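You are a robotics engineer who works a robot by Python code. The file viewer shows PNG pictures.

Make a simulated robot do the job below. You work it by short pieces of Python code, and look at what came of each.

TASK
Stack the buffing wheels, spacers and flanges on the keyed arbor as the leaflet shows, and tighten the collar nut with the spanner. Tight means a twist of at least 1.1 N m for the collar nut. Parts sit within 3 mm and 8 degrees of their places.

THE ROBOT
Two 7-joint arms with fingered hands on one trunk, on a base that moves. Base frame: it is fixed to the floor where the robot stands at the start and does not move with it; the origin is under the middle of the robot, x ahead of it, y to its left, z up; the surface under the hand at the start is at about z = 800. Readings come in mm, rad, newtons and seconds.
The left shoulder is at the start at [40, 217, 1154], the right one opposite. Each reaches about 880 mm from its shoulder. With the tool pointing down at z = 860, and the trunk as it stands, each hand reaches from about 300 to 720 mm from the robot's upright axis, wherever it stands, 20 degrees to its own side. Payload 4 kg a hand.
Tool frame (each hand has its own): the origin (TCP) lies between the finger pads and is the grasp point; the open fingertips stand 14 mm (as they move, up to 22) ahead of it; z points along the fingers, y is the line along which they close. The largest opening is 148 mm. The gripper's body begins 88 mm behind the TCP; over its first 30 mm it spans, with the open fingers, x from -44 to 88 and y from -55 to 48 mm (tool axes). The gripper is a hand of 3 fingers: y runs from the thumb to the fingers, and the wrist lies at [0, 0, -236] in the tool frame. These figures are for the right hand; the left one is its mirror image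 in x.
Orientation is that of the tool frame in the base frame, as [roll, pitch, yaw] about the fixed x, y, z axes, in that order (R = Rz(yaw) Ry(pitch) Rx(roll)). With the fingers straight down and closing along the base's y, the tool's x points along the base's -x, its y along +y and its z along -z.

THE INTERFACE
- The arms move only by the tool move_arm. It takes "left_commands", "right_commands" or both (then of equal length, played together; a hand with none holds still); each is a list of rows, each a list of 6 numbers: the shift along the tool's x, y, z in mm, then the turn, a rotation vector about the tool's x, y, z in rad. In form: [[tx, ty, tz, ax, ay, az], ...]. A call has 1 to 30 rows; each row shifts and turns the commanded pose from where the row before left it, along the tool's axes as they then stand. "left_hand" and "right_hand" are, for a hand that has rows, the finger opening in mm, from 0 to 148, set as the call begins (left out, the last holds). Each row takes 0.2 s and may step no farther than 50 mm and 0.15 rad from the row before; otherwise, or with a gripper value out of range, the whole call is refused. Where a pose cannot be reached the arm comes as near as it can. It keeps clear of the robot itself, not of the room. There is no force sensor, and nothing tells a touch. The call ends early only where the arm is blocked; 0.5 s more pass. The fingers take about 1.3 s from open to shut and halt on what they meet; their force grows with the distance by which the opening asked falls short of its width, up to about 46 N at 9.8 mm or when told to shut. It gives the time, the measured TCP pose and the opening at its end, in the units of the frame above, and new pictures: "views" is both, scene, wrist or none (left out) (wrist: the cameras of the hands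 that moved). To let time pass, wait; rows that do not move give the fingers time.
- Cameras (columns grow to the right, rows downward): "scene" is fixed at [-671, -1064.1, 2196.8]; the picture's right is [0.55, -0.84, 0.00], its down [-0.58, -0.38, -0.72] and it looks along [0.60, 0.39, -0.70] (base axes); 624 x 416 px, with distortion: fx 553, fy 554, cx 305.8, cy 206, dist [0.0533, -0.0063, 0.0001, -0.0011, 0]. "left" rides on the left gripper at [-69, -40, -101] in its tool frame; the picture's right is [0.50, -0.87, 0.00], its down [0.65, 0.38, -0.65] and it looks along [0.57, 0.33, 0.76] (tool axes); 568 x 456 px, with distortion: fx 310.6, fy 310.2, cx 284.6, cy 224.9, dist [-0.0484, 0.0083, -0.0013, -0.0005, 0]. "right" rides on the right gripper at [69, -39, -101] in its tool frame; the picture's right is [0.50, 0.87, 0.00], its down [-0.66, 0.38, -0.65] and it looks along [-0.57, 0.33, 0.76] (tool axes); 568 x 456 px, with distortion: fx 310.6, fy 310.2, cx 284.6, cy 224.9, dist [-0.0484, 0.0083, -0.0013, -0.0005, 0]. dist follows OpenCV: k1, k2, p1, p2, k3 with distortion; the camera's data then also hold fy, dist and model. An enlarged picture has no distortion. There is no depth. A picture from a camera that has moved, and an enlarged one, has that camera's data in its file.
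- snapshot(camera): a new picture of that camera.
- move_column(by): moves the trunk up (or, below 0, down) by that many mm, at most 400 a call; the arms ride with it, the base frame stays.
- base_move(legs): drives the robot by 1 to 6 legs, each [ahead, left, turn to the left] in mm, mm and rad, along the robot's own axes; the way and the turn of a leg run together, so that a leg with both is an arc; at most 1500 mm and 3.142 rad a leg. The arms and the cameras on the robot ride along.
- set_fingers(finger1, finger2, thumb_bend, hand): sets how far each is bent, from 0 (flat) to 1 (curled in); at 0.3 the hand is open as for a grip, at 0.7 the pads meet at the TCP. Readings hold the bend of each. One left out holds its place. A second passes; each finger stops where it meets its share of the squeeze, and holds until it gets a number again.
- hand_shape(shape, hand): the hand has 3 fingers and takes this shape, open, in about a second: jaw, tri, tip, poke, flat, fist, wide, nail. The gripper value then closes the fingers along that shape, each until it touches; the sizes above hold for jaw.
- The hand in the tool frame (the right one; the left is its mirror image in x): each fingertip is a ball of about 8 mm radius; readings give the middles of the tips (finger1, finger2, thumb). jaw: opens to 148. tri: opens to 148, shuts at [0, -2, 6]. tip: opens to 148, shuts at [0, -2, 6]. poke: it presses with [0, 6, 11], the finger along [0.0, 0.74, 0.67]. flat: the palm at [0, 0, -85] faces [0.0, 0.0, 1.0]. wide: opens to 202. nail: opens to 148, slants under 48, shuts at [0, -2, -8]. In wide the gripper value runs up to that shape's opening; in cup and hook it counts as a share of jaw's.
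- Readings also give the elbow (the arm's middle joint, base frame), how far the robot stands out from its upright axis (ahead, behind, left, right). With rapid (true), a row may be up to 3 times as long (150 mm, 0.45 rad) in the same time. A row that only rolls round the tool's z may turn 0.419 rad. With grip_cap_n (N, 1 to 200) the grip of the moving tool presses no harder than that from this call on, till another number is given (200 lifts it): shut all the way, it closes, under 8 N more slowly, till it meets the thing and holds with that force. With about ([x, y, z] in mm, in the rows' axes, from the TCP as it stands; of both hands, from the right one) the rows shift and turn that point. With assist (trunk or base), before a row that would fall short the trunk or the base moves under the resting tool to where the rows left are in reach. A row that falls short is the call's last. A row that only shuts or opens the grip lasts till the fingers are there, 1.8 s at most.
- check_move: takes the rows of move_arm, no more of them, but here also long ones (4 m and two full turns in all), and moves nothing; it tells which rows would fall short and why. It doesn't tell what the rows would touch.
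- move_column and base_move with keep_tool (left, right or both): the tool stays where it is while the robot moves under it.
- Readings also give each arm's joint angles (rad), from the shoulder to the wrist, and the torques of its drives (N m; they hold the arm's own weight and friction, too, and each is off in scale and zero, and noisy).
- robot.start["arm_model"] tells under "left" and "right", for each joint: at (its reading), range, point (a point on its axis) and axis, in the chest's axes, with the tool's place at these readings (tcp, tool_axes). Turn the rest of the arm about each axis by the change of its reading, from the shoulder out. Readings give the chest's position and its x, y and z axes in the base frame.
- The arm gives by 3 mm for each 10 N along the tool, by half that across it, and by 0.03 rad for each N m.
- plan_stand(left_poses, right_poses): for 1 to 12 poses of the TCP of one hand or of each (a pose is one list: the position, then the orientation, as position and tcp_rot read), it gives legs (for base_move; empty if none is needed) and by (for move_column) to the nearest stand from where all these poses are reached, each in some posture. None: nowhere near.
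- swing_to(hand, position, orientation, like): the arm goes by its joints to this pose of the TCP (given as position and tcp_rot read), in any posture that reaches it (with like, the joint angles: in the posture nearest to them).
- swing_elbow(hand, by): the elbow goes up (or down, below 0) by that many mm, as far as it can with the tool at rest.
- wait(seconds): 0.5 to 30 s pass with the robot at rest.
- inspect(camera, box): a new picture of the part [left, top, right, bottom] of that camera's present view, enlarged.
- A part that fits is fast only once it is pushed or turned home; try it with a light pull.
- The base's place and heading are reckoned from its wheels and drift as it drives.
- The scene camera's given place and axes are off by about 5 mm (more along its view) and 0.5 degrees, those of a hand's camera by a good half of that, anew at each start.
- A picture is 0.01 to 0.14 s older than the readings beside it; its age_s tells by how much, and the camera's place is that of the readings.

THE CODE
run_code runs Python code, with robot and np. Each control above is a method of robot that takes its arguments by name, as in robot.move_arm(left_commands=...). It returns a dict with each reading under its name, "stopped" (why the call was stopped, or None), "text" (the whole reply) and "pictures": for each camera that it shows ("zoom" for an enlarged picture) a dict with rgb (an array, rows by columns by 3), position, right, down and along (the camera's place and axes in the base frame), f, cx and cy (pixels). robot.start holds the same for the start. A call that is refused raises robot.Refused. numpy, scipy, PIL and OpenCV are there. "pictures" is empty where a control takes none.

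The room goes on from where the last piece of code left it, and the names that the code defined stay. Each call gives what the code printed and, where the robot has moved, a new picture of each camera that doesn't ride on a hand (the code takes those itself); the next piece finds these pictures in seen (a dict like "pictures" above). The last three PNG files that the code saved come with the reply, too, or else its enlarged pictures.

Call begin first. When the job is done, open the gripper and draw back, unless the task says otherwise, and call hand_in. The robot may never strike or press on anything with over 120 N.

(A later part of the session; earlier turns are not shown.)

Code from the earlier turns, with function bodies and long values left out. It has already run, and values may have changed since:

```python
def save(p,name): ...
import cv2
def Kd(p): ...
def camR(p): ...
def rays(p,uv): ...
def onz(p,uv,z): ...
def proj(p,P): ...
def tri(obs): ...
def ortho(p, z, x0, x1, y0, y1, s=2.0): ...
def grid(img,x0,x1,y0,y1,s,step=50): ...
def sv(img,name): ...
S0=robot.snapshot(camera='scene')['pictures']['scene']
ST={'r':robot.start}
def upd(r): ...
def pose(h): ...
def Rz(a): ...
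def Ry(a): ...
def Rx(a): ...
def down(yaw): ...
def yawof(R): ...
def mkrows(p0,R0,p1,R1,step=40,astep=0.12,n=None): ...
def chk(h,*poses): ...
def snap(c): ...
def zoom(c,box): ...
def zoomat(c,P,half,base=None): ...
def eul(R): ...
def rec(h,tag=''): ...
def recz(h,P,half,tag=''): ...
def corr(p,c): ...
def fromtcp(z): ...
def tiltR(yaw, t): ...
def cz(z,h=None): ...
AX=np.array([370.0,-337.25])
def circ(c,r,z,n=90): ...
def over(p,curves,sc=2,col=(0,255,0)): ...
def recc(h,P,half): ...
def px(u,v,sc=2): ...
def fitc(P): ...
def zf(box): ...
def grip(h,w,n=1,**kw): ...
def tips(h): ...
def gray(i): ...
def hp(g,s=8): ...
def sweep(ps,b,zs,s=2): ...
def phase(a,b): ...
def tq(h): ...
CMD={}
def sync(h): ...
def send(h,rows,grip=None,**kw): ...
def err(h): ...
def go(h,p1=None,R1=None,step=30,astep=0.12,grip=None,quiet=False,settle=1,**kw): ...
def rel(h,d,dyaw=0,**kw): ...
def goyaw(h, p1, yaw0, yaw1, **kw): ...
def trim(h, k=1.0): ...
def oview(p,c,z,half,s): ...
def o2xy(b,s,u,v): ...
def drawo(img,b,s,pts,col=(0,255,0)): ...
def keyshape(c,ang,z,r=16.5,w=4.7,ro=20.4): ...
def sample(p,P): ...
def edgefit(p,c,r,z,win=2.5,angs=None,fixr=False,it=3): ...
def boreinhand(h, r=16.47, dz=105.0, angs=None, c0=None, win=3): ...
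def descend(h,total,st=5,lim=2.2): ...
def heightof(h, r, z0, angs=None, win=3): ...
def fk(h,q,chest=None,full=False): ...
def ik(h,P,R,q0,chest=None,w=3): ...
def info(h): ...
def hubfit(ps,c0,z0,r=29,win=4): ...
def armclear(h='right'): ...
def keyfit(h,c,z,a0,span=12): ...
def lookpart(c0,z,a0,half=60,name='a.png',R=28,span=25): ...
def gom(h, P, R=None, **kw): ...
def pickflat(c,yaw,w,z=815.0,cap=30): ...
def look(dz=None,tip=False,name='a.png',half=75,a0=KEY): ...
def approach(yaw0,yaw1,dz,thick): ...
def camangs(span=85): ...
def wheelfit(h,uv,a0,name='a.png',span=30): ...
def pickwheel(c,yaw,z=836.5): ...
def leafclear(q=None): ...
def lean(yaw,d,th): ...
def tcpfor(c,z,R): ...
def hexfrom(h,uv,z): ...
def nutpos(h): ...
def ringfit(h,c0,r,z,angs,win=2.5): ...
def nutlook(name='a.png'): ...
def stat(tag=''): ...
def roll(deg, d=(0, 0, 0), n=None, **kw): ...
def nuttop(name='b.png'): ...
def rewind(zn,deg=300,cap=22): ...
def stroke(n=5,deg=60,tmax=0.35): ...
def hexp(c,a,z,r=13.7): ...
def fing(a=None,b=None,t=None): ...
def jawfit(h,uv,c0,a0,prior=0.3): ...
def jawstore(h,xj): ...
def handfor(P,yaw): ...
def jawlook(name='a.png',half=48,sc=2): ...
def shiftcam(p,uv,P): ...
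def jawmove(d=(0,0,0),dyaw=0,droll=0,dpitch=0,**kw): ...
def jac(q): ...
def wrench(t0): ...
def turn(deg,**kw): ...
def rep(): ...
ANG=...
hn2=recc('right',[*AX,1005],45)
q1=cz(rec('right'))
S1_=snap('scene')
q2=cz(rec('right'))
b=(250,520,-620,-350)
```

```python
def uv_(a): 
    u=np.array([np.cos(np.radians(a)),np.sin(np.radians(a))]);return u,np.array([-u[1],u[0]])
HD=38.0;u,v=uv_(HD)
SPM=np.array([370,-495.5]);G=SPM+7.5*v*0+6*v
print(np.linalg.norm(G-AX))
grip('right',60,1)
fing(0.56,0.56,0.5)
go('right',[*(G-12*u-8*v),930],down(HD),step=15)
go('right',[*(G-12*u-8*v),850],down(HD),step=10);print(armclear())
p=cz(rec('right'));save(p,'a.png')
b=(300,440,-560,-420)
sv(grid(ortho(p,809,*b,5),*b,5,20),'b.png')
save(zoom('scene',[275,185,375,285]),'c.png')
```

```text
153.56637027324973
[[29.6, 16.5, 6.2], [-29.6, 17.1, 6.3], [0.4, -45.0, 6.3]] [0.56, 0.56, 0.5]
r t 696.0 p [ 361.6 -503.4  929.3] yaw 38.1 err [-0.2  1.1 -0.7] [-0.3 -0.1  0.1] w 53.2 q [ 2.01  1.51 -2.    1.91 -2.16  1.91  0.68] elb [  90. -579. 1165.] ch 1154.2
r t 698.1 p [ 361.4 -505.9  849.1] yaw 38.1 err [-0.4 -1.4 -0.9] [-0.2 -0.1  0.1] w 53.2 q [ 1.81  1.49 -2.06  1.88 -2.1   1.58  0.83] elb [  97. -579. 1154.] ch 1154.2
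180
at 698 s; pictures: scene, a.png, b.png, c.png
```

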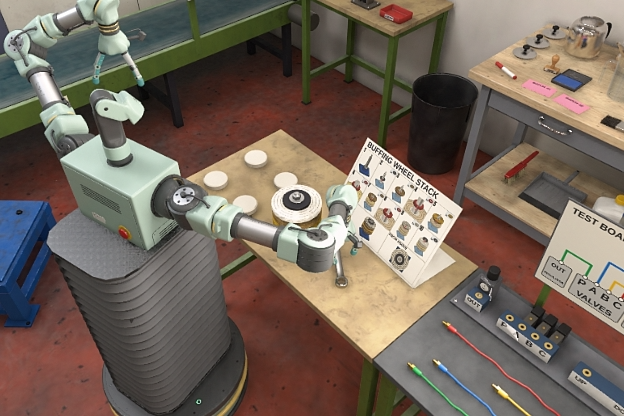

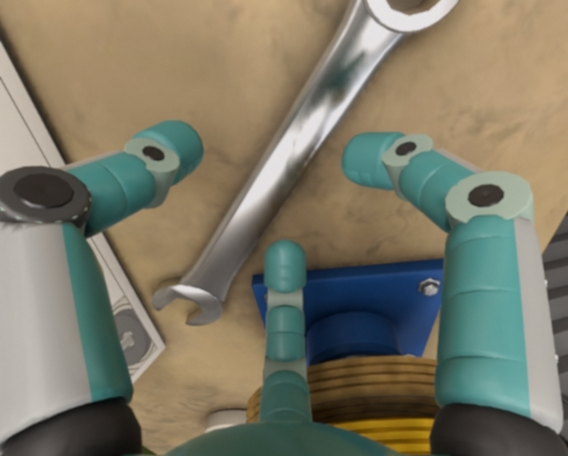

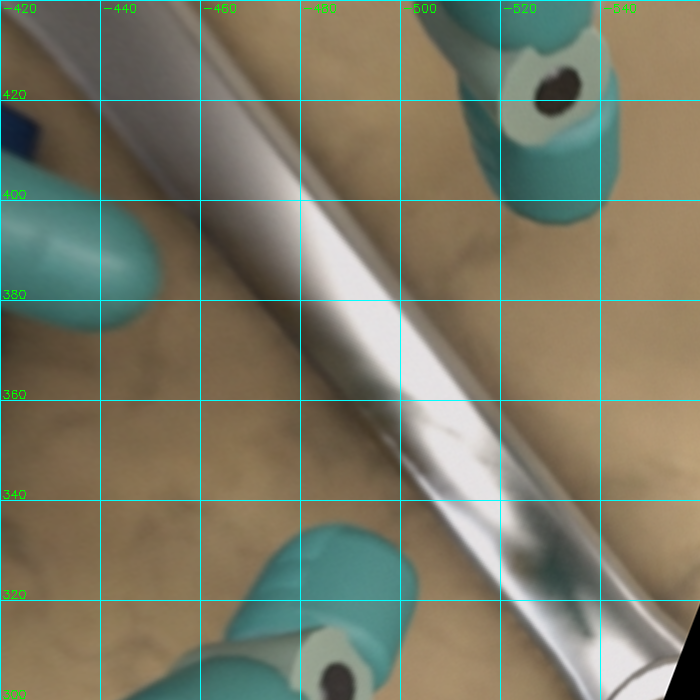

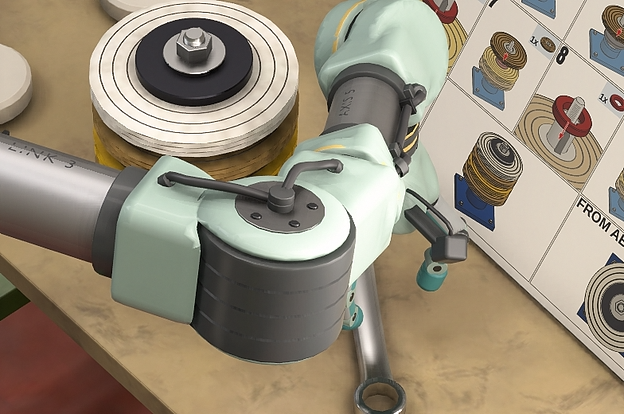

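```python
SPM=np.array([370,-496.2]);G=SPM+6.5*v
trim('right',.7)
go('right',[*G,828],step=6)
go('right',[*(G-.5*err('right')[0][:2]),817],step=4)
for i in range(5):
    rel('right',[0,0,-1.2],quiet=True);stat()
    if pose('right')[0][2]<815.2 and CMD['right'][0][2]<814.9: break
rel('right',[*(-4.5*v),0],step=2);print(np.array(ST['r']['right_fingertips']).tolist())
fing(t=0.7);stat()
save(snap('right'),'a.png')
rel('right',[0,0,15],step=3);print(np.array(ST['r']['right_fingertips']).tolist());stat()
save(snap('right'),'b.png')
```

```text
r t 699.5 p [ 364.5 -489.2  827.7] yaw 37.9 err [-1.5  1.9 -0.3] [-0.1 -0.1 -0.1] w 53.2 q [ 1.75  1.45 -2.07  1.89 -2.09  1.49  0.92] elb [ 113. -576. 1154.] ch 1154.2
r t 700.6 p [ 366.3 -492.1  816.3] yaw 37.9 err [-0.4 -0.1 -0.7] [-0.1 -0.1 -0.1] w 53.2 q [ 1.72  1.44 -2.09  1.87 -2.08  1.43  0.95] elb [ 114. -572. 1155.] ch 1158.3
 yaw 38.1 cmd [ 366.7 -492.   815.8] z 816.0 e [0.9 1.  0.2] [-0.1 -0.1 -0.1] [ 8.04 -2.6   5.81 -0.21  0.06 -0.16  0.03] q7 0.948 w 53.2
 yaw 38.1 cmd [ 366.7 -492.   814.6] z 814.7 e [0.3 0.3 0.1] [-0.   0.  -0.1] [ 7.6  -2.41  5.28 -0.11  0.03 -0.15  0.08] q7 0.949 w 53.0
r t 703.0 p [ 369.  -493.6  814.9] yaw 38.0 err [-0.5  2.   0.3] [ 0.1  0.1 -0.1] w 52.7 q [ 1.71  1.43 -2.09  1.85 -2.07  1.42  0.94] elb [ 119. -575. 1156.] ch 1158.3
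[[29.7, 16.8, 5.0], [-29.8, 16.3, 4.5], [0.4, -45.0, 6.3]]
[[30.0, 18.7, 7.4], [-30.4, 16.7, 5.4], [-0.6, -18.5, 10.4]] [0.55, 0.56, 0.69]
 yaw 38.1 cmd [ 369.5 -495.6  814.6] z 818.8 e [ 3.8 -0.8  4.2] [-0.6 -0.8 -0.1] [ 3.87 -2.3   1.4   1.43  1.36  0.64  0.  ] q7 0.944 w 33.2
r t 706.0 p [ 369.3 -495.1  829.1] yaw 38.0 err [-0.2  0.5 -0.5] [-0.1 -0.2 -0.1] w 22.8 q [ 1.74  1.44 -2.07  1.87 -2.08  1.48  0.91] elb [ 114. -575. 1152.] ch 1157.9
[[28.3, 16.0, 6.2], [-29.6, 16.9, 5.3], [0.6, -8.0, 10.3]]
 yaw 38.1 cmd [ 369.5 -495.6  829.6] z 829.1 e [-0.2  0.5 -0.5] [-0.1 -0.2 -0.1] [ 8.94 -2.62  6.1   0.07  0.06  0.05 -0.03] q7 0.913 w 22.8
at 706 s; pictures: scene, a.png, b.png
```

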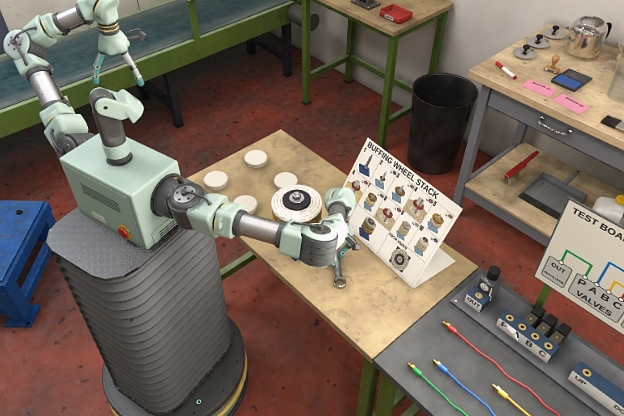

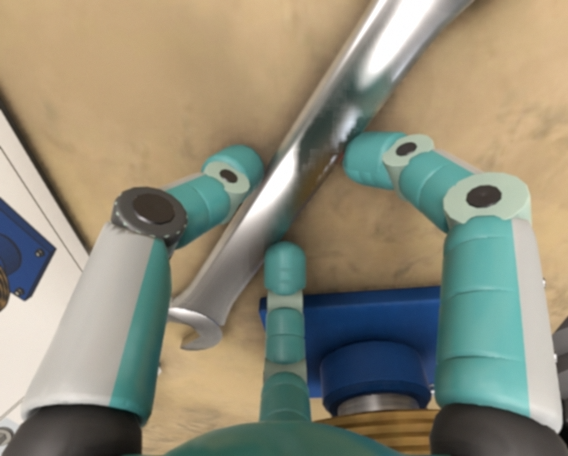

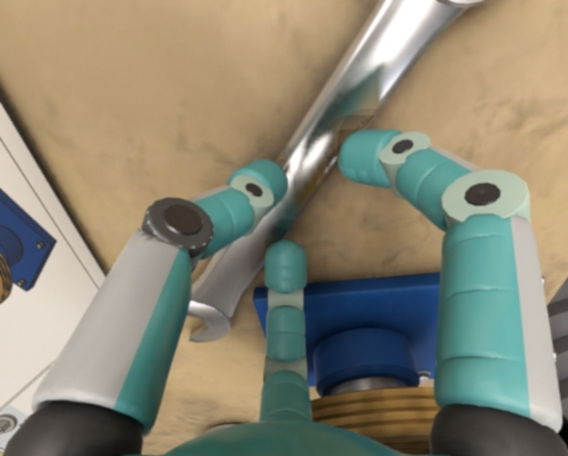

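```python
fing(t=0.5);sync('right')
rel('right',[0,0,12],step=5)
for t in (0.6,0.64,0.67,0.7,0.72,0.6,0.7,0.5):
    print(t,end=' ');fing(t=t)
print(ST['r']['text'][-600:])
```

```text
[[28.8, 16.7, 5.7], [-28.5, 17.3, 5.9], [-0.5, -45.4, 5.9]] [0.56, 0.56, 0.5]
r t 708.3 p [ 370.2 -495.7  841.9] yaw 38.0 err [ 0.6 -0.6  0.8] [ 0. -0.  0.] w 53.2 q [ 1.77  1.45 -2.05  1.87 -2.09  1.53  0.89] elb [ 112. -576. 1160.] ch 1157.9
0.6 [[28.8, 16.7, 5.7], [-28.5, 17.3, 5.9], [-0.4, -27.3, 6.1]] [0.56, 0.56, 0.59]
0.64 [[28.8, 16.7, 5.7], [-28.5, 17.3, 5.9], [0.4, -18.1, 5.7]] [0.56, 0.56, 0.64]
0.67 [[28.8, 16.7, 5.7], [-28.5, 17.3, 5.9], [0.3, -13.9, 5.7]] [0.56, 0.56, 0.66]
0.7 [[28.8, 16.7, 5.7], [-28.5, 17.3, 5.9], [-0.1, -8.0, 7.1]] [0.56, 0.56, 0.7]
0.72 [[28.8, 16.7, 5.7], [-28.5, 17.3, 5.9], [0.1, -3.6, 4.6]] [0.56, 0.56, 0.72]
0.6 [[28.8, 16.7, 5.7], [-28.5, 17.3, 5.9], [0.6, -25.9, 5.8]] [0.56, 0.56, 0.6]
0.7 [[28.8, 16.7, 5.7], [-28.5, 17.3, 5.9], [-0.3, -8.0, 5.8]] [0.56, 0.56, 0.7]
0.5 [[28.8, 16.7, 5.7], [-28.5, 17.3, 5.9], [-0.1, -44.9, 6.3]] [0.56, 0.56, 0.5]
_tcp_rot: [-3.136, 0.001, -2.479]
right_grip_width: 53.3
right_shape: fingers
right_bend: [0.56, 0.56, 0.5]
right_fingertips: [[28.8, 16.7, 5.7], [-28.5, 17.3, 5.9], [-0.1, -44.9, 6.3]]
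right_joint angles: [1.765, 1.452, -2.054, 1.871, -2.087, 1.527, 0.888]
right_joint torques: [8.6, -2.91, 5.85, 0.11, 0.0, -0.08, 0.03]
right_elbow: [112.1, -576.2, 1160.3]
trunk travel left (down, up): [-326.0, 180.0]
robot x, y, heading: [-0.3, 0.7, -0.001]
stands out: [435.0, 276.0, 584.0, 642.0]
chest position: [4.5, -0.7, 1157.9]
chest axes: [[1.0, 0.0, -0.0029], [0.0, 1.0, 0.0006], [0.0029, -0.0006, 1.0]]
at 716 s; pictures: scene
```

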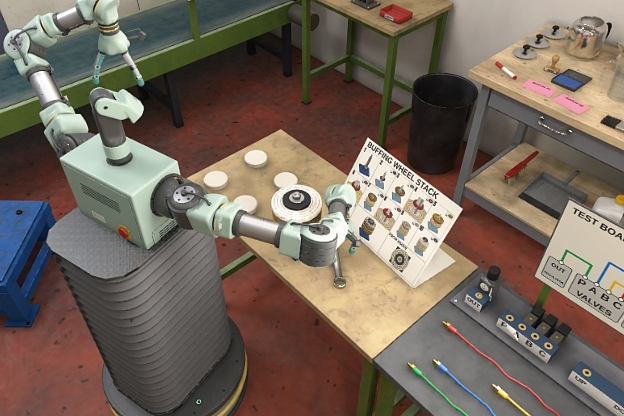

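```python
fing(t=0.57)
p=cz(rec('right'))
def handlefit(p,c,ang,z=807.5,L=40):
    u,v=uv_(ang);ss=np.arange(-L,L+1,4.);ww=np.arange(-20,20.01,.2)
    P=np.concatenate([c[None,None]+ss[:,None,None]*u+ww[None,:,None]*v,np.full((len(ss),len(ww),1),z)],-1)
    I=sample(p,P);sat=(I[...,0]-I[...,2])/(I.sum(-1)+1)
    img=cv2.resize(I.astype(np.uint8),None,fx=3,fy=15,interpolation=cv2.INTER_CUBIC)
    for w in range(-20,21,5):
        x=int((w+20)/.2*3+1);cv2.line(img,(x,0),(x,img.shape[0]),(0,255,255) if w else (0,255,0),1);cv2.putText(img,str(w),(x+2,12),0,.4,(0,255,0))
    return img
sv(handlefit(p,SPM,HD),'a.png');save(p,'b.png')
```

```text
[[28.8, 16.7, 5.7], [-28.5, 17.3, 5.9], [0.3, -33.6, 5.5]] [0.56, 0.56, 0.56]
at 716 s; pictures: scene, a.png, b.png
```

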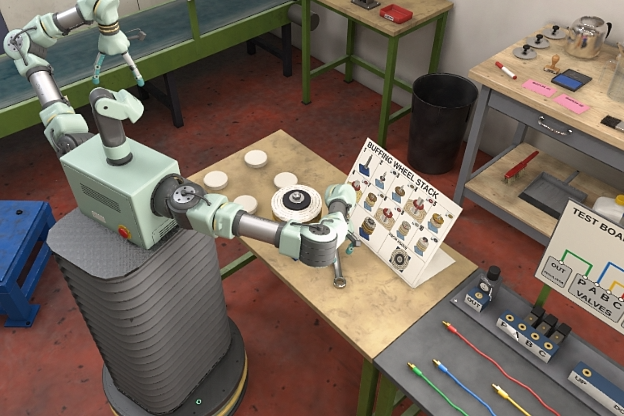

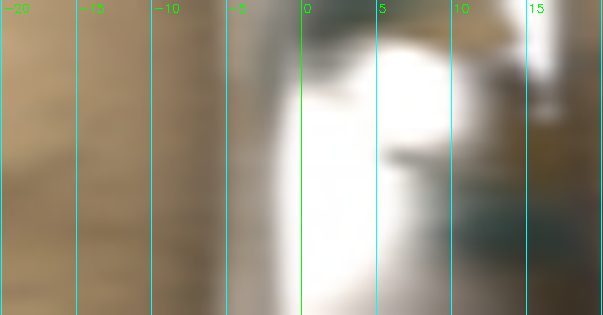

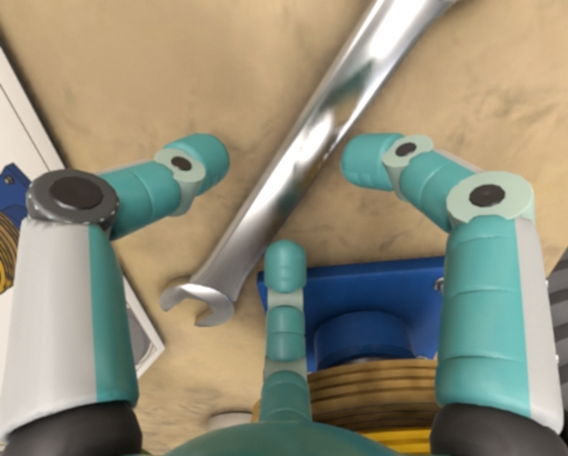

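```python
SPM=SPM+6*v-7*u;G=SPM+6*v;print(np.linalg.norm(G-AX))
go('right',[*G,828],step=6)
go('right',[*(G-.5*err('right')[0][:2]),815.3],step=3);stat()
rel('right',[*(-22*v),0],step=3);print(np.array(ST['r']['right_fingertips']).tolist());stat()
fing(t=0.63);fing(t=0.7);stat()
save(snap('right'),'a.png')
rel('right',[0,0,12],step=3);print(np.array(ST['r']['right_fingertips']).tolist());stat()
save(snap('right'),'b.png')
```

```text
154.34387113903574
r t 717.6 p [ 357.7 -492.4  827.6] yaw 38.0 err [ 0.6 -1.3 -0.4] [0.  0.  0.1] w 43.4 q [ 1.73  1.47 -2.06  1.91 -2.1   1.48  0.93] elb [ 103. -578. 1155.] ch 1157.9
r t 719.0 p [ 356.2 -491.3  816.3] yaw 38.0 err [-0.6 -0.9  1. ] [0.  0.  0.1] w 43.4 q [ 1.7   1.46 -2.07  1.9  -2.1   1.44  0.96] elb [ 104. -577. 1151.] ch 1157.9
 yaw 38.0 cmd [ 356.8 -490.4  815.3] z 816.3 e [-0.6 -0.9  1. ] [0.  0.  0.1] [ 7.86 -2.47  5.58 -0.15  0.06 -0.15  0.07] q7 0.955 w 43.4
r t 721.5 p [ 369.4 -506.4  815. ] yaw 38.0 err [-0.9  1.3 -0.3] [0.  0.  0.1] w 44.0 q [ 1.69  1.44 -2.06  1.82 -2.06  1.43  0.89] elb [ 114. -574. 1155.] ch 1157.9
[[30.3, 17.0, 4.8], [-29.5, 14.3, 6.5], [0.3, -33.6, 5.5]]
 yaw 38.0 cmd [ 370.3 -507.7  815.3] z 815.0 e [-0.9  1.3 -0.3] [0.  0.  0.1] [ 8.6  -1.94  6.1  -0.3  -0.2  -0.18  0.06] q7 0.887 w 44.0
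[[30.3, 16.2, 6.2], [-30.8, 12.8, 5.6], [-0.4, -24.1, 5.3]] [0.56, 0.57, 0.61]
[[29.0, 18.2, 5.5], [-29.0, 18.0, 5.9], [0.6, -17.4, 10.2]] [0.56, 0.56, 0.68]
 yaw 38.0 cmd [ 370.3 -507.7  815.3] z 818.4 e [0.6 0.5 3.1] [-0.1 -0.2 -0.1] [ 7.78 -1.63  4.48 -0.09 -0.02 -0.26  0.12] q7 0.885 w 30.6
r t 725.8 p [ 371.  -506.8  827.6] yaw 38.0 err [0.7 0.9 0.3] [0.1 0.1 0. ] w 26.1 q [ 1.72  1.45 -2.05  1.83 -2.07  1.47  0.87] elb [ 114. -576. 1154.] ch 1158.2
[[28.8, 16.6, 6.2], [-29.6, 17.9, 5.8], [-0.1, -10.5, 9.0]]
 yaw 38.0 cmd [ 370.3 -507.7  827.3] z 827.6 e [0.7 0.9 0.3] [0.1 0.1 0. ] [ 9.14 -1.48  5.81  0.24  0.1   0.05  0.06] q7 0.867 w 26.1
at 726 s; pictures: scene, a.png, b.png
```

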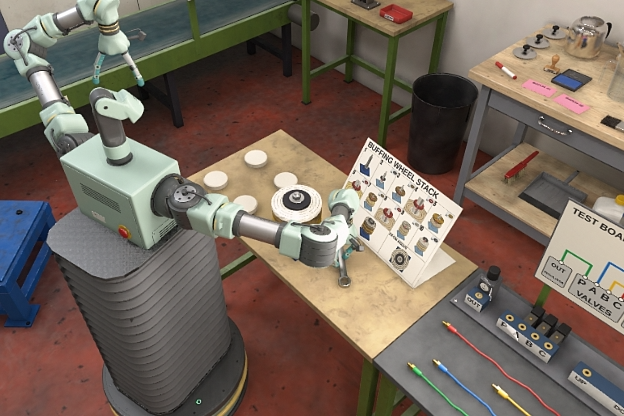

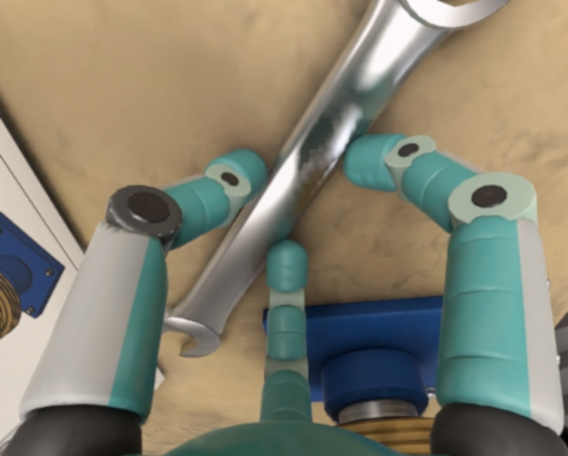

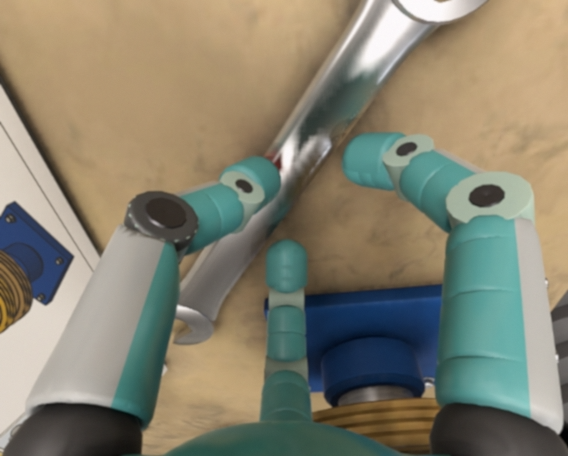

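```python
fing(t=0.5);sync('right')
rel('right',[0,0,14],step=5)
fing(0.5,0.5,0.5)
for t in (0.72,0.735,0.75,0.78,0.55):
    print(t,end=' ');fing(t=t)
p=cz(rec('right'));SPM=pose('right')[0][:2]
sv(handlefit(p,SPM,HD,L=60),'a.png')
b=(260,520,-620,-380)
sv(grid(ortho(p,809,*b,3),*b,3,20),'b.png');print(SPM)
```

```text
[[28.8, 16.6, 6.2], [-29.6, 17.9, 5.8], [0.1, -44.8, 6.0]] [0.56, 0.56, 0.5]
r t 728.0 p [ 371.1 -507.4  841.1] yaw 38.0 err [ 0.4 -0.8 -0.3] [-0.1 -0.1  0.1] w 53.8 q [ 1.74  1.46 -2.03  1.84 -2.08  1.53  0.84] elb [ 108. -575. 1157.] ch 1158.2
[[39.1, 21.7, 5.9], [-39.1, 22.9, 7.3], [0.1, -44.8, 6.0]] [0.5, 0.5, 0.5]
0.72 [[39.1, 21.7, 5.9], [-39.1, 22.9, 7.3], [-0.1, -4.5, 3.8]] [0.5, 0.5, 0.71]
0.735 [[39.1, 21.7, 5.9], [-39.1, 22.9, 7.3], [-0.1, -3.7, 2.9]] [0.5, 0.5, 0.73]
0.75 [[39.1, 21.7, 5.9], [-39.1, 22.9, 7.3], [-0.3, 0.5, 0.4]] [0.5, 0.5, 0.75]
0.78 [[39.1, 21.7, 5.9], [-39.1, 22.9, 7.3], [-0.1, 10.7, -9.8]] [0.5, 0.5, 0.81]
0.55 [[39.1, 21.7, 5.9], [-39.1, 22.9, 7.3], [0.4, -32.7, 5.5]] [0.5, 0.5, 0.55]
[ 371.1 -507.6]
at 734 s; pictures: scene, a.png, b.png
```

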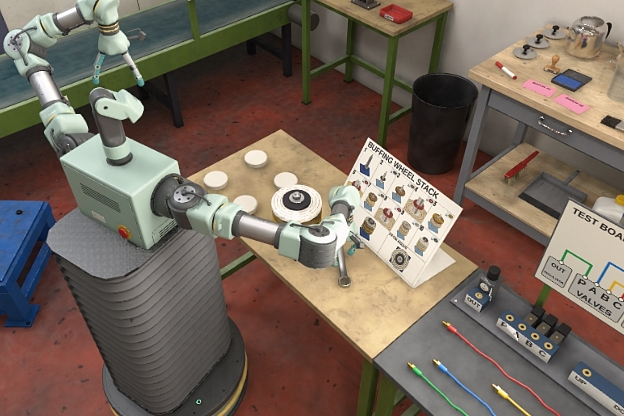

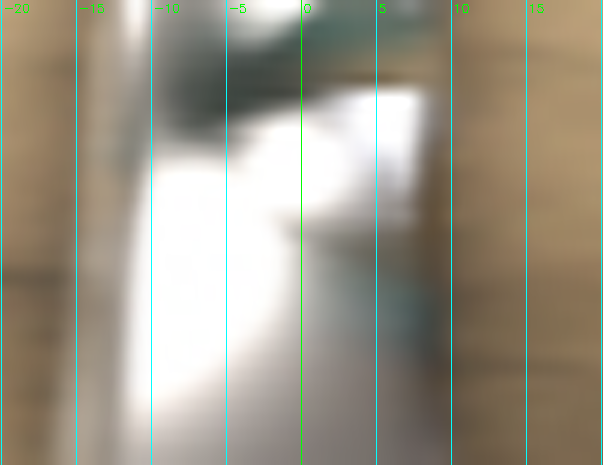

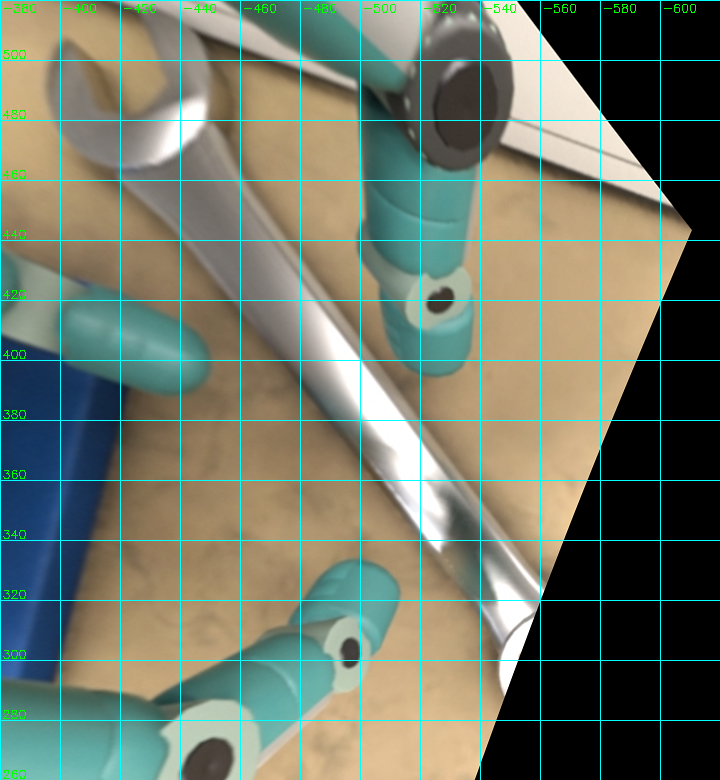

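```python
HD=37.5;u,v=uv_(HD)
SPM=np.array([373.3,-510.4])+18*u;G=SPM+3*v
go('right',[*G,828],down(HD),step=6)
go('right',[*(G-.5*err('right')[0][:2]),814.3],step=3);stat()
rel('right',[*(-5*v),0],step=2);print(np.array(ST['r']['right_fingertips']).tolist());stat()
fing(t=0.75);stat()
save(snap('right'),'a.png')
rel('right',[0,0,12],step=3);print(np.array(ST['r']['right_fingertips']).tolist());stat()
save(snap('right'),'b.png')
```

```text
r t 735.5 p [ 384.8 -498.1  828.1] yaw 37.5 err [-1.  -1.   0.1] [-0.1 -0.1  0. ] w 54.4 q [ 1.7   1.4  -2.03  1.8  -2.06  1.47  0.9 ] elb [ 128. -572. 1159.] ch 1158.2
r t 736.9 p [ 384.8 -497.3  815. ] yaw 37.5 err [-1.4 -0.8  0.7] [-0.1  0.   0. ] w 54.5 q [ 1.66  1.39 -2.03  1.79 -2.05  1.43  0.92] elb [ 134. -572. 1152.] ch 1158.3
 yaw 37.5 cmd [ 386.2 -496.5  814.3] z 815.0 e [-1.4 -0.8  0.7] [-0.1  0.   0. ] [ 8.73 -1.15  5.27 -0.34  0.02 -0.07 -0.03] q7 0.915 w 54.5
r t 738.3 p [ 388.1 -501.2  815.8] yaw 37.5 err [-1.2 -0.7  1.5] [-0.1  0.1  0. ] w 54.9 q [ 1.66  1.39 -2.03  1.76 -2.04  1.43  0.9 ] elb [ 136. -570. 1158.] ch 1158.2
[[38.4, 22.9, 5.7], [-38.6, 19.5, 4.4], [-0.4, -36.2, 5.0]]
 yaw 37.5 cmd [ 389.3 -500.5  814.3] z 815.8 e [-1.2 -0.7  1.5] [-0.1  0.1  0. ] [10.5  -1.77  5.75 -0.32 -0.34 -0.18  0.1 ] q7 0.895 w 54.9
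[[38.4, 23.8, 6.1], [-38.8, 23.0, 6.8], [-0.4, -3.3, 5.6]] [0.49, 0.5, 0.7]
 yaw 37.5 cmd [ 389.3 -500.5  814.3] z 820.2 e [0.2 0.4 5.9] [-0.  -0.1  0. ] [ 6.93 -1.86  3.44 -0.51 -0.54 -0.57  0.05] q7 0.892 w 33.5
r t 741.1 p [ 387.5 -500.7  824.8] yaw 37.6 err [-1.8 -0.2 -1.5] [-0.2  0.   0.1] w 32.9 q [ 1.68  1.4  -2.02  1.78 -2.05  1.47  0.89] elb [ 130. -572. 1156.] ch 1158.3
[[39.3, 21.5, 6.0], [-39.1, 19.5, 7.9], [-0.6, -7.2, 7.3]]
 yaw 37.5 cmd [ 389.3 -500.5  826.3] z 824.8 e [-1.8 -0.2 -1.5] [-0.2  0.   0.1] [11.2  -2.39  6.92 -0.32  0.02  0.01 -0.02] q7 0.887 w 32.9
at 741 s; pictures: scene, a.png, b.png
```

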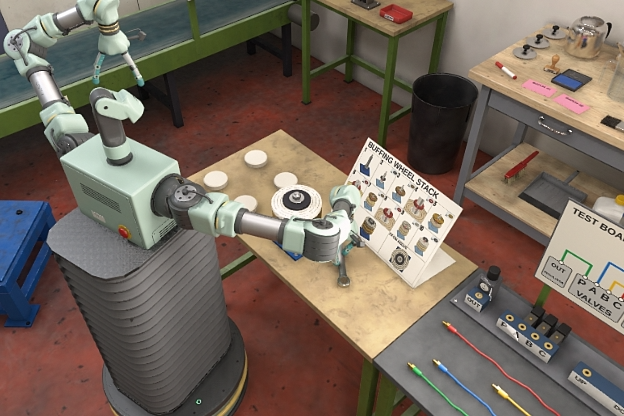

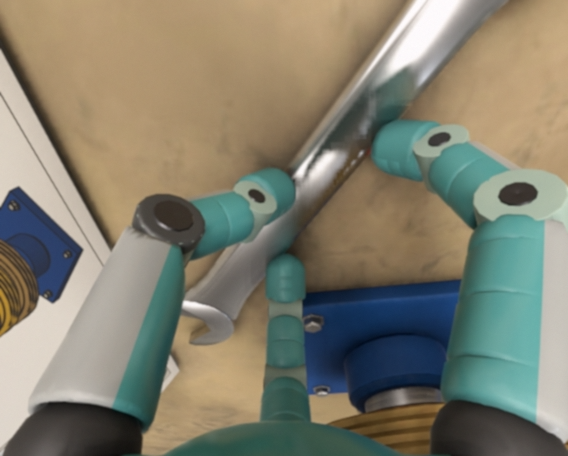

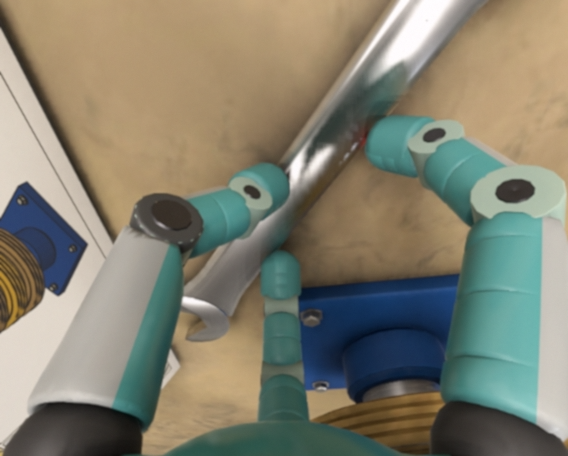

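```python
rel('right',[0,0,-6],step=3)
upd(robot.hand_shape(shape='jaw',hand='right')) if False else None
fing(t=0.5);sync('right')
rel('right',[0,0,22],step=5)
grip('right',62,2);print(ST['r']['right_shape'],np.array(ST['r']['right_fingertips']).tolist())
p=cz(rec('right'));SPM=pose('right')[0][:2]
sv(handlefit(p,SPM,HD,L=60),'a.png')
b=(260,520,-620,-380)
sv(grid(ortho(p,809,*b,3),*b,3,20),'b.png');print(SPM)
z=recc('right',[*(SPM+125*u),807],40);save(z,'c.png')
```

```text
r t 741.9 p [ 387.7 -500.9  822.3] yaw 37.5 err [-1.6 -0.4  2. ] [-0.3 -0.2  0. ] w 32.9 q [ 1.67  1.39 -2.02  1.78 -2.05  1.45  0.89] elb [ 133. -571. 1156.] ch 1158.5
[[38.7, 23.0, 5.4], [-38.7, 22.6, 5.7], [0.6, -44.7, 6.1]] [0.5, 0.5, 0.5]
r t 744.4 p [ 388.2 -502.6  842.6] yaw 37.3 err [-0.1 -1.6  1.3] [ 0.1 -0.  -0.2] w 63.4 q [ 1.71  1.41 -2.    1.79 -2.06  1.53  0.86] elb [ 126. -573. 1158.] ch 1157.9
jaw [[32.3, 19.3, 6.2], [-32.8, 18.8, 6.5], [-0.1, -39.2, 5.4]]
[ 388.4 -502.4]
at 746 s; pictures: scene, a.png, b.png, c.png
```

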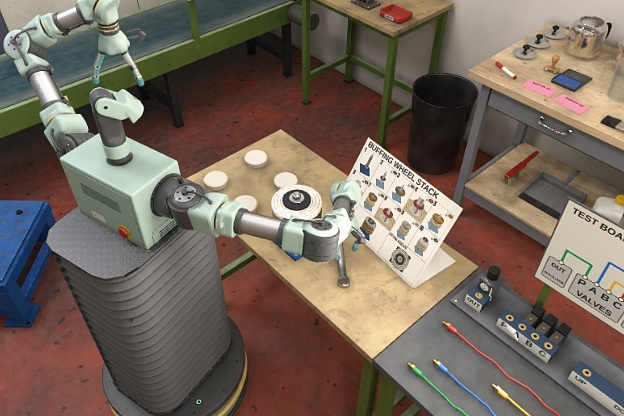

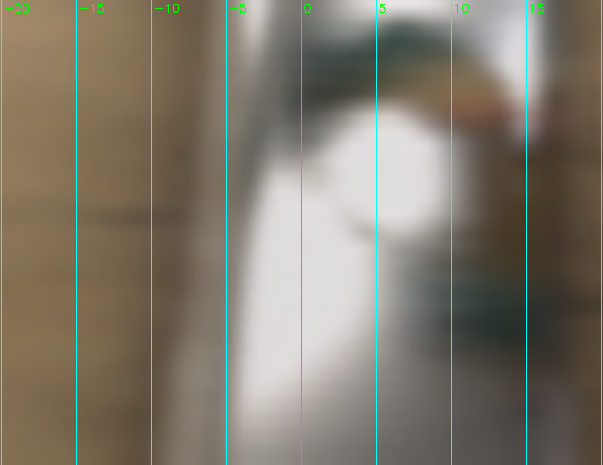

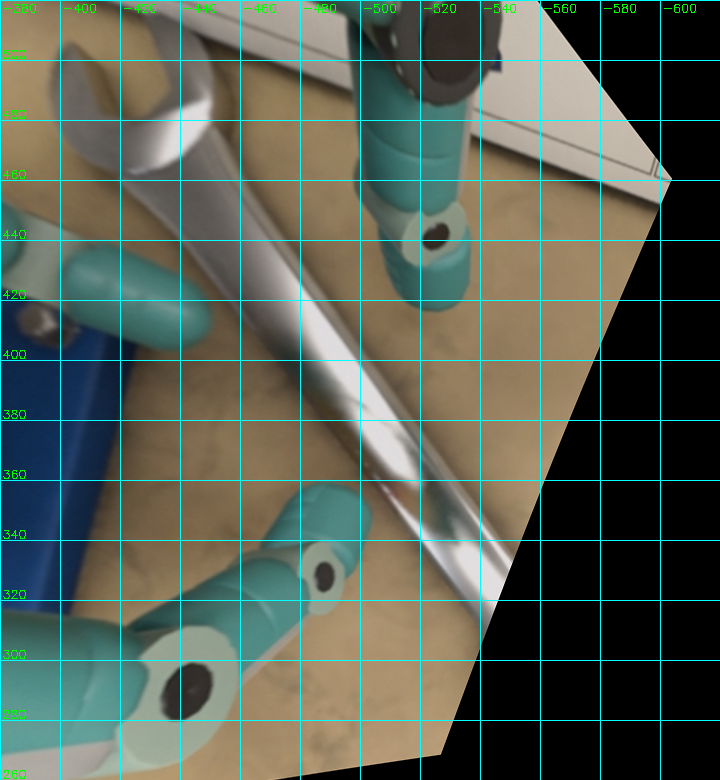

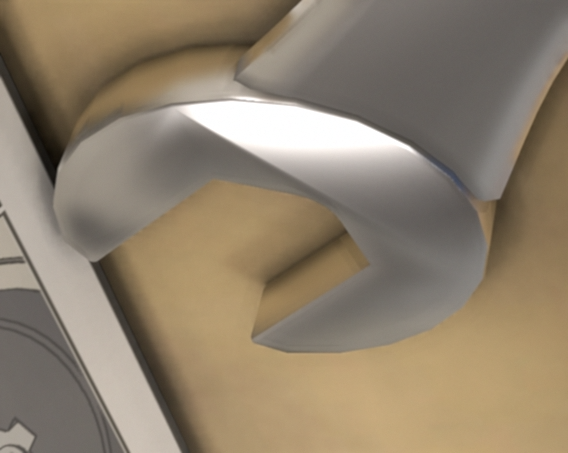

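```python
HD=36.6;u,v=uv_(HD)
SPM=np.array([385.8,-499])+7*u;G=SPM+5.5*v
grip('right',58,1)
go('right',[*G,828],down(HD),step=6)
go('right',[*(G-.5*err('right')[0][:2]),813.8],step=3);stat()
grip('right',20,grip_cap_n=28);grip('right',20,2);print(np.array(ST['r']['right_fingertips']).tolist());stat()
save(snap('right'),'a.png')
rel('right',[0,0,15],step=3);print(np.array(ST['r']['right_fingertips']).tolist());stat()
save(snap('right'),'b.png')
save(recc('right',[*(SPM+125*u),820],40),'c.png')
```

```text
r t 747.9 p [ 389.5 -490.9  829.2] yaw 36.8 err [ 1.4 -0.5  1.2] [-0.1  0.   0.2] w 57.0 q [ 1.69  1.38 -2.03  1.8  -2.05  1.46  0.93] elb [ 133. -571. 1162.] ch 1162.2
r t 749.2 p [ 387.7 -490.3  815. ] yaw 37.1 err [ 0.2 -0.1  1.2] [-0.1  0.1  0.5] w 56.9 q [ 1.65  1.38 -2.03  1.8  -2.05  1.41  0.96] elb [ 137. -571. 1156.] ch 1162.2
 yaw 36.6 cmd [ 387.5 -490.2  813.8] z 815.0 e [ 0.2 -0.1  1.2] [-0.1  0.1  0.5] [ 8.95 -1.95  5.75 -0.38  0.1  -0.26  0.01] q7 0.955 w 56.9
[[6.4, 11.9, 1.1], [-5.1, 12.1, 1.7], [0.3, -17.4, 1.5]]
 yaw 36.6 cmd [ 387.5 -490.2  813.8] z 818.2 e [1.8 0.9 4.4] [-0.5 -0.5  0.3] [ 7.01 -1.64  3.77  0.64  0.48  0.03  0.03] q7 0.963 w 27.6
r t 753.2 p [ 388.2 -490.3  828.5] yaw 37.0 err [ 0.7 -0.1 -0.3] [-0.   0.1  0.4] w 25.8 q [ 1.68  1.39 -2.02  1.81 -2.06  1.47  0.93] elb [ 135. -572. 1158.] ch 1161.5
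[[5.3, 7.4, -0.3], [-4.3, 7.7, 0.9], [0.3, -19.2, 4.8]]
 yaw 36.6 cmd [ 387.5 -490.2  828.8] z 828.5 e [ 0.7 -0.1 -0.3] [-0.   0.1  0.4] [11.22 -2.27  6.9   0.01 -0.03  0.02 -0.03] q7 0.932 w 25.8
at 753 s; pictures: scene, a.png, b.png, c.png
```

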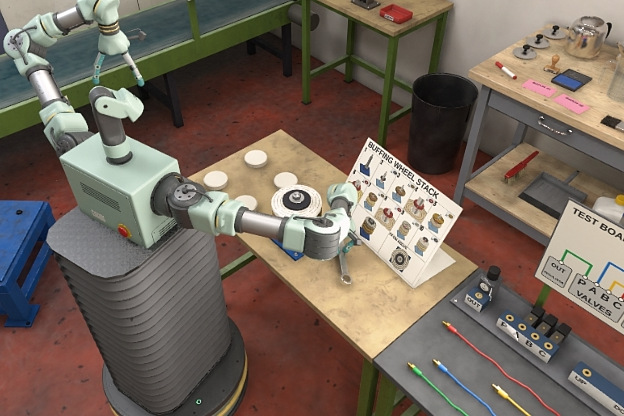

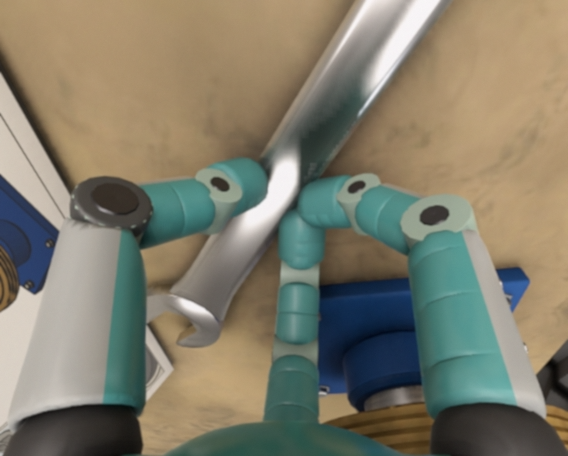

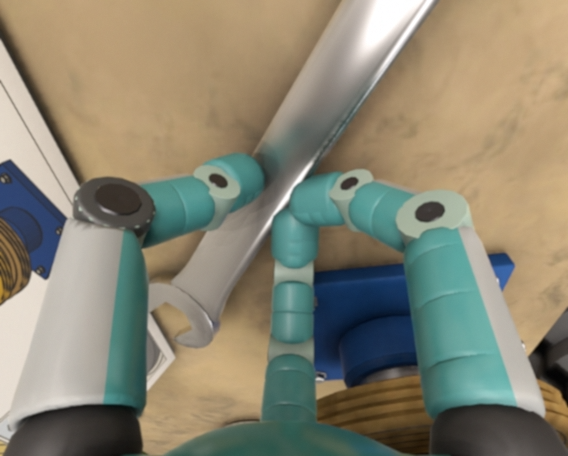

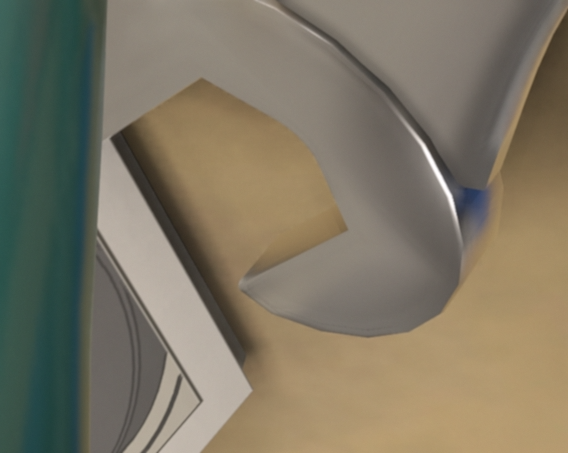

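```python
def ft(): print(np.array(ST['r']['right_fingertips']).tolist())
box=[130,250,270,362]
a0=zoom('right',box)
rel('right',[-15,-12,8],step=10);ft()
send('right',[[0,0,-8,0,0,0],[0,0,8,0,0,0],[0,8,0,0,0,0],[0,-8,0,0,0,0],[0,0,0,0,0,.08],[0,0,0,0,0,-.08],[0]*6]);ft()
upd(robot.wait(seconds=4));ft()
a1=zoom('right',box)
sv(np.hstack([a0['rgb'],a1['rgb']]),'a.png')
save(zoom('scene',[295,205,375,295]),'b.png')
```

```text
r t 754.3 p [ 372.1 -502.   837.3] yaw 36.9 err [-0.4  0.2  0.5] [-0.1  0.1  0.3] w 25.8 q [ 1.74  1.45 -2.02  1.84 -2.08  1.54  0.87] elb [ 113. -575. 1153.] ch 1151.9
[[5.7, 8.0, -0.7], [-4.3, 7.7, 0.9], [0.3, -19.2, 4.8]]
[[5.7, 8.0, -0.7], [-4.3, 7.7, 0.9], [0.3, -19.2, 4.8]]
[[5.7, 8.0, -0.7], [-4.3, 7.7, 0.9], [0.3, -19.2, 4.8]]
at 760 s; pictures: scene, a.png, b.png
```

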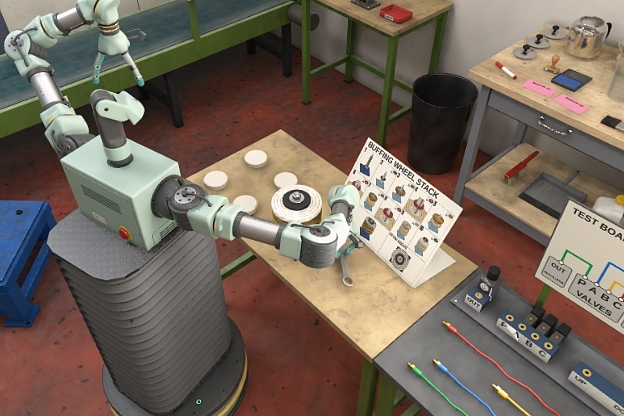

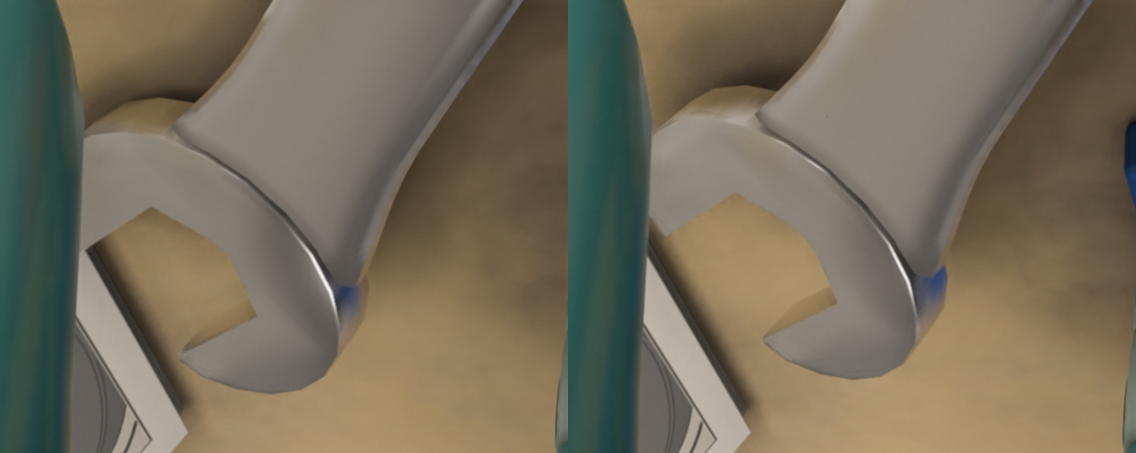

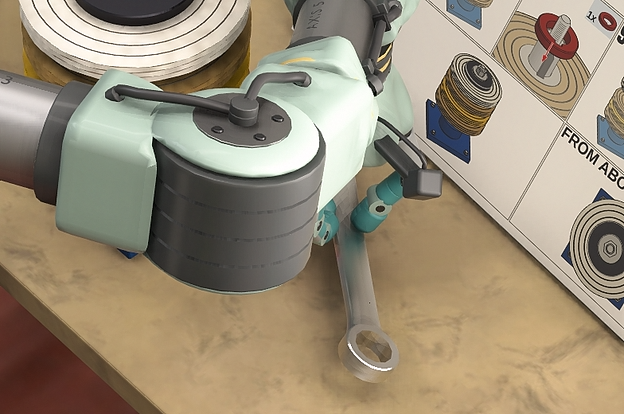

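```python
import inspect as _i
stat()
r=robot.snapshot(camera='right')
from PIL import Image
Image.fromarray(r['pictures']['right']['rgb']).save('/tmp/a.png')
r=robot.snapshot(camera='scene')
Image.fromarray(r['pictures']['scene']['rgb']).resize((1248,832),Image.LANCZOS).save('/tmp/b.png')
```

```text
yaw 36.6 cmd [ 372.5 -502.2  836.8] z 837.8 e [ 0.  -0.2  1. ] [ 0.1  0.4 -0.1] [ 9.93 -2.5   7.06  0.01  0.   -0.06  0.03] q7 0.866 w 25.8
at 760 s; pictures: a.png, b.png
```

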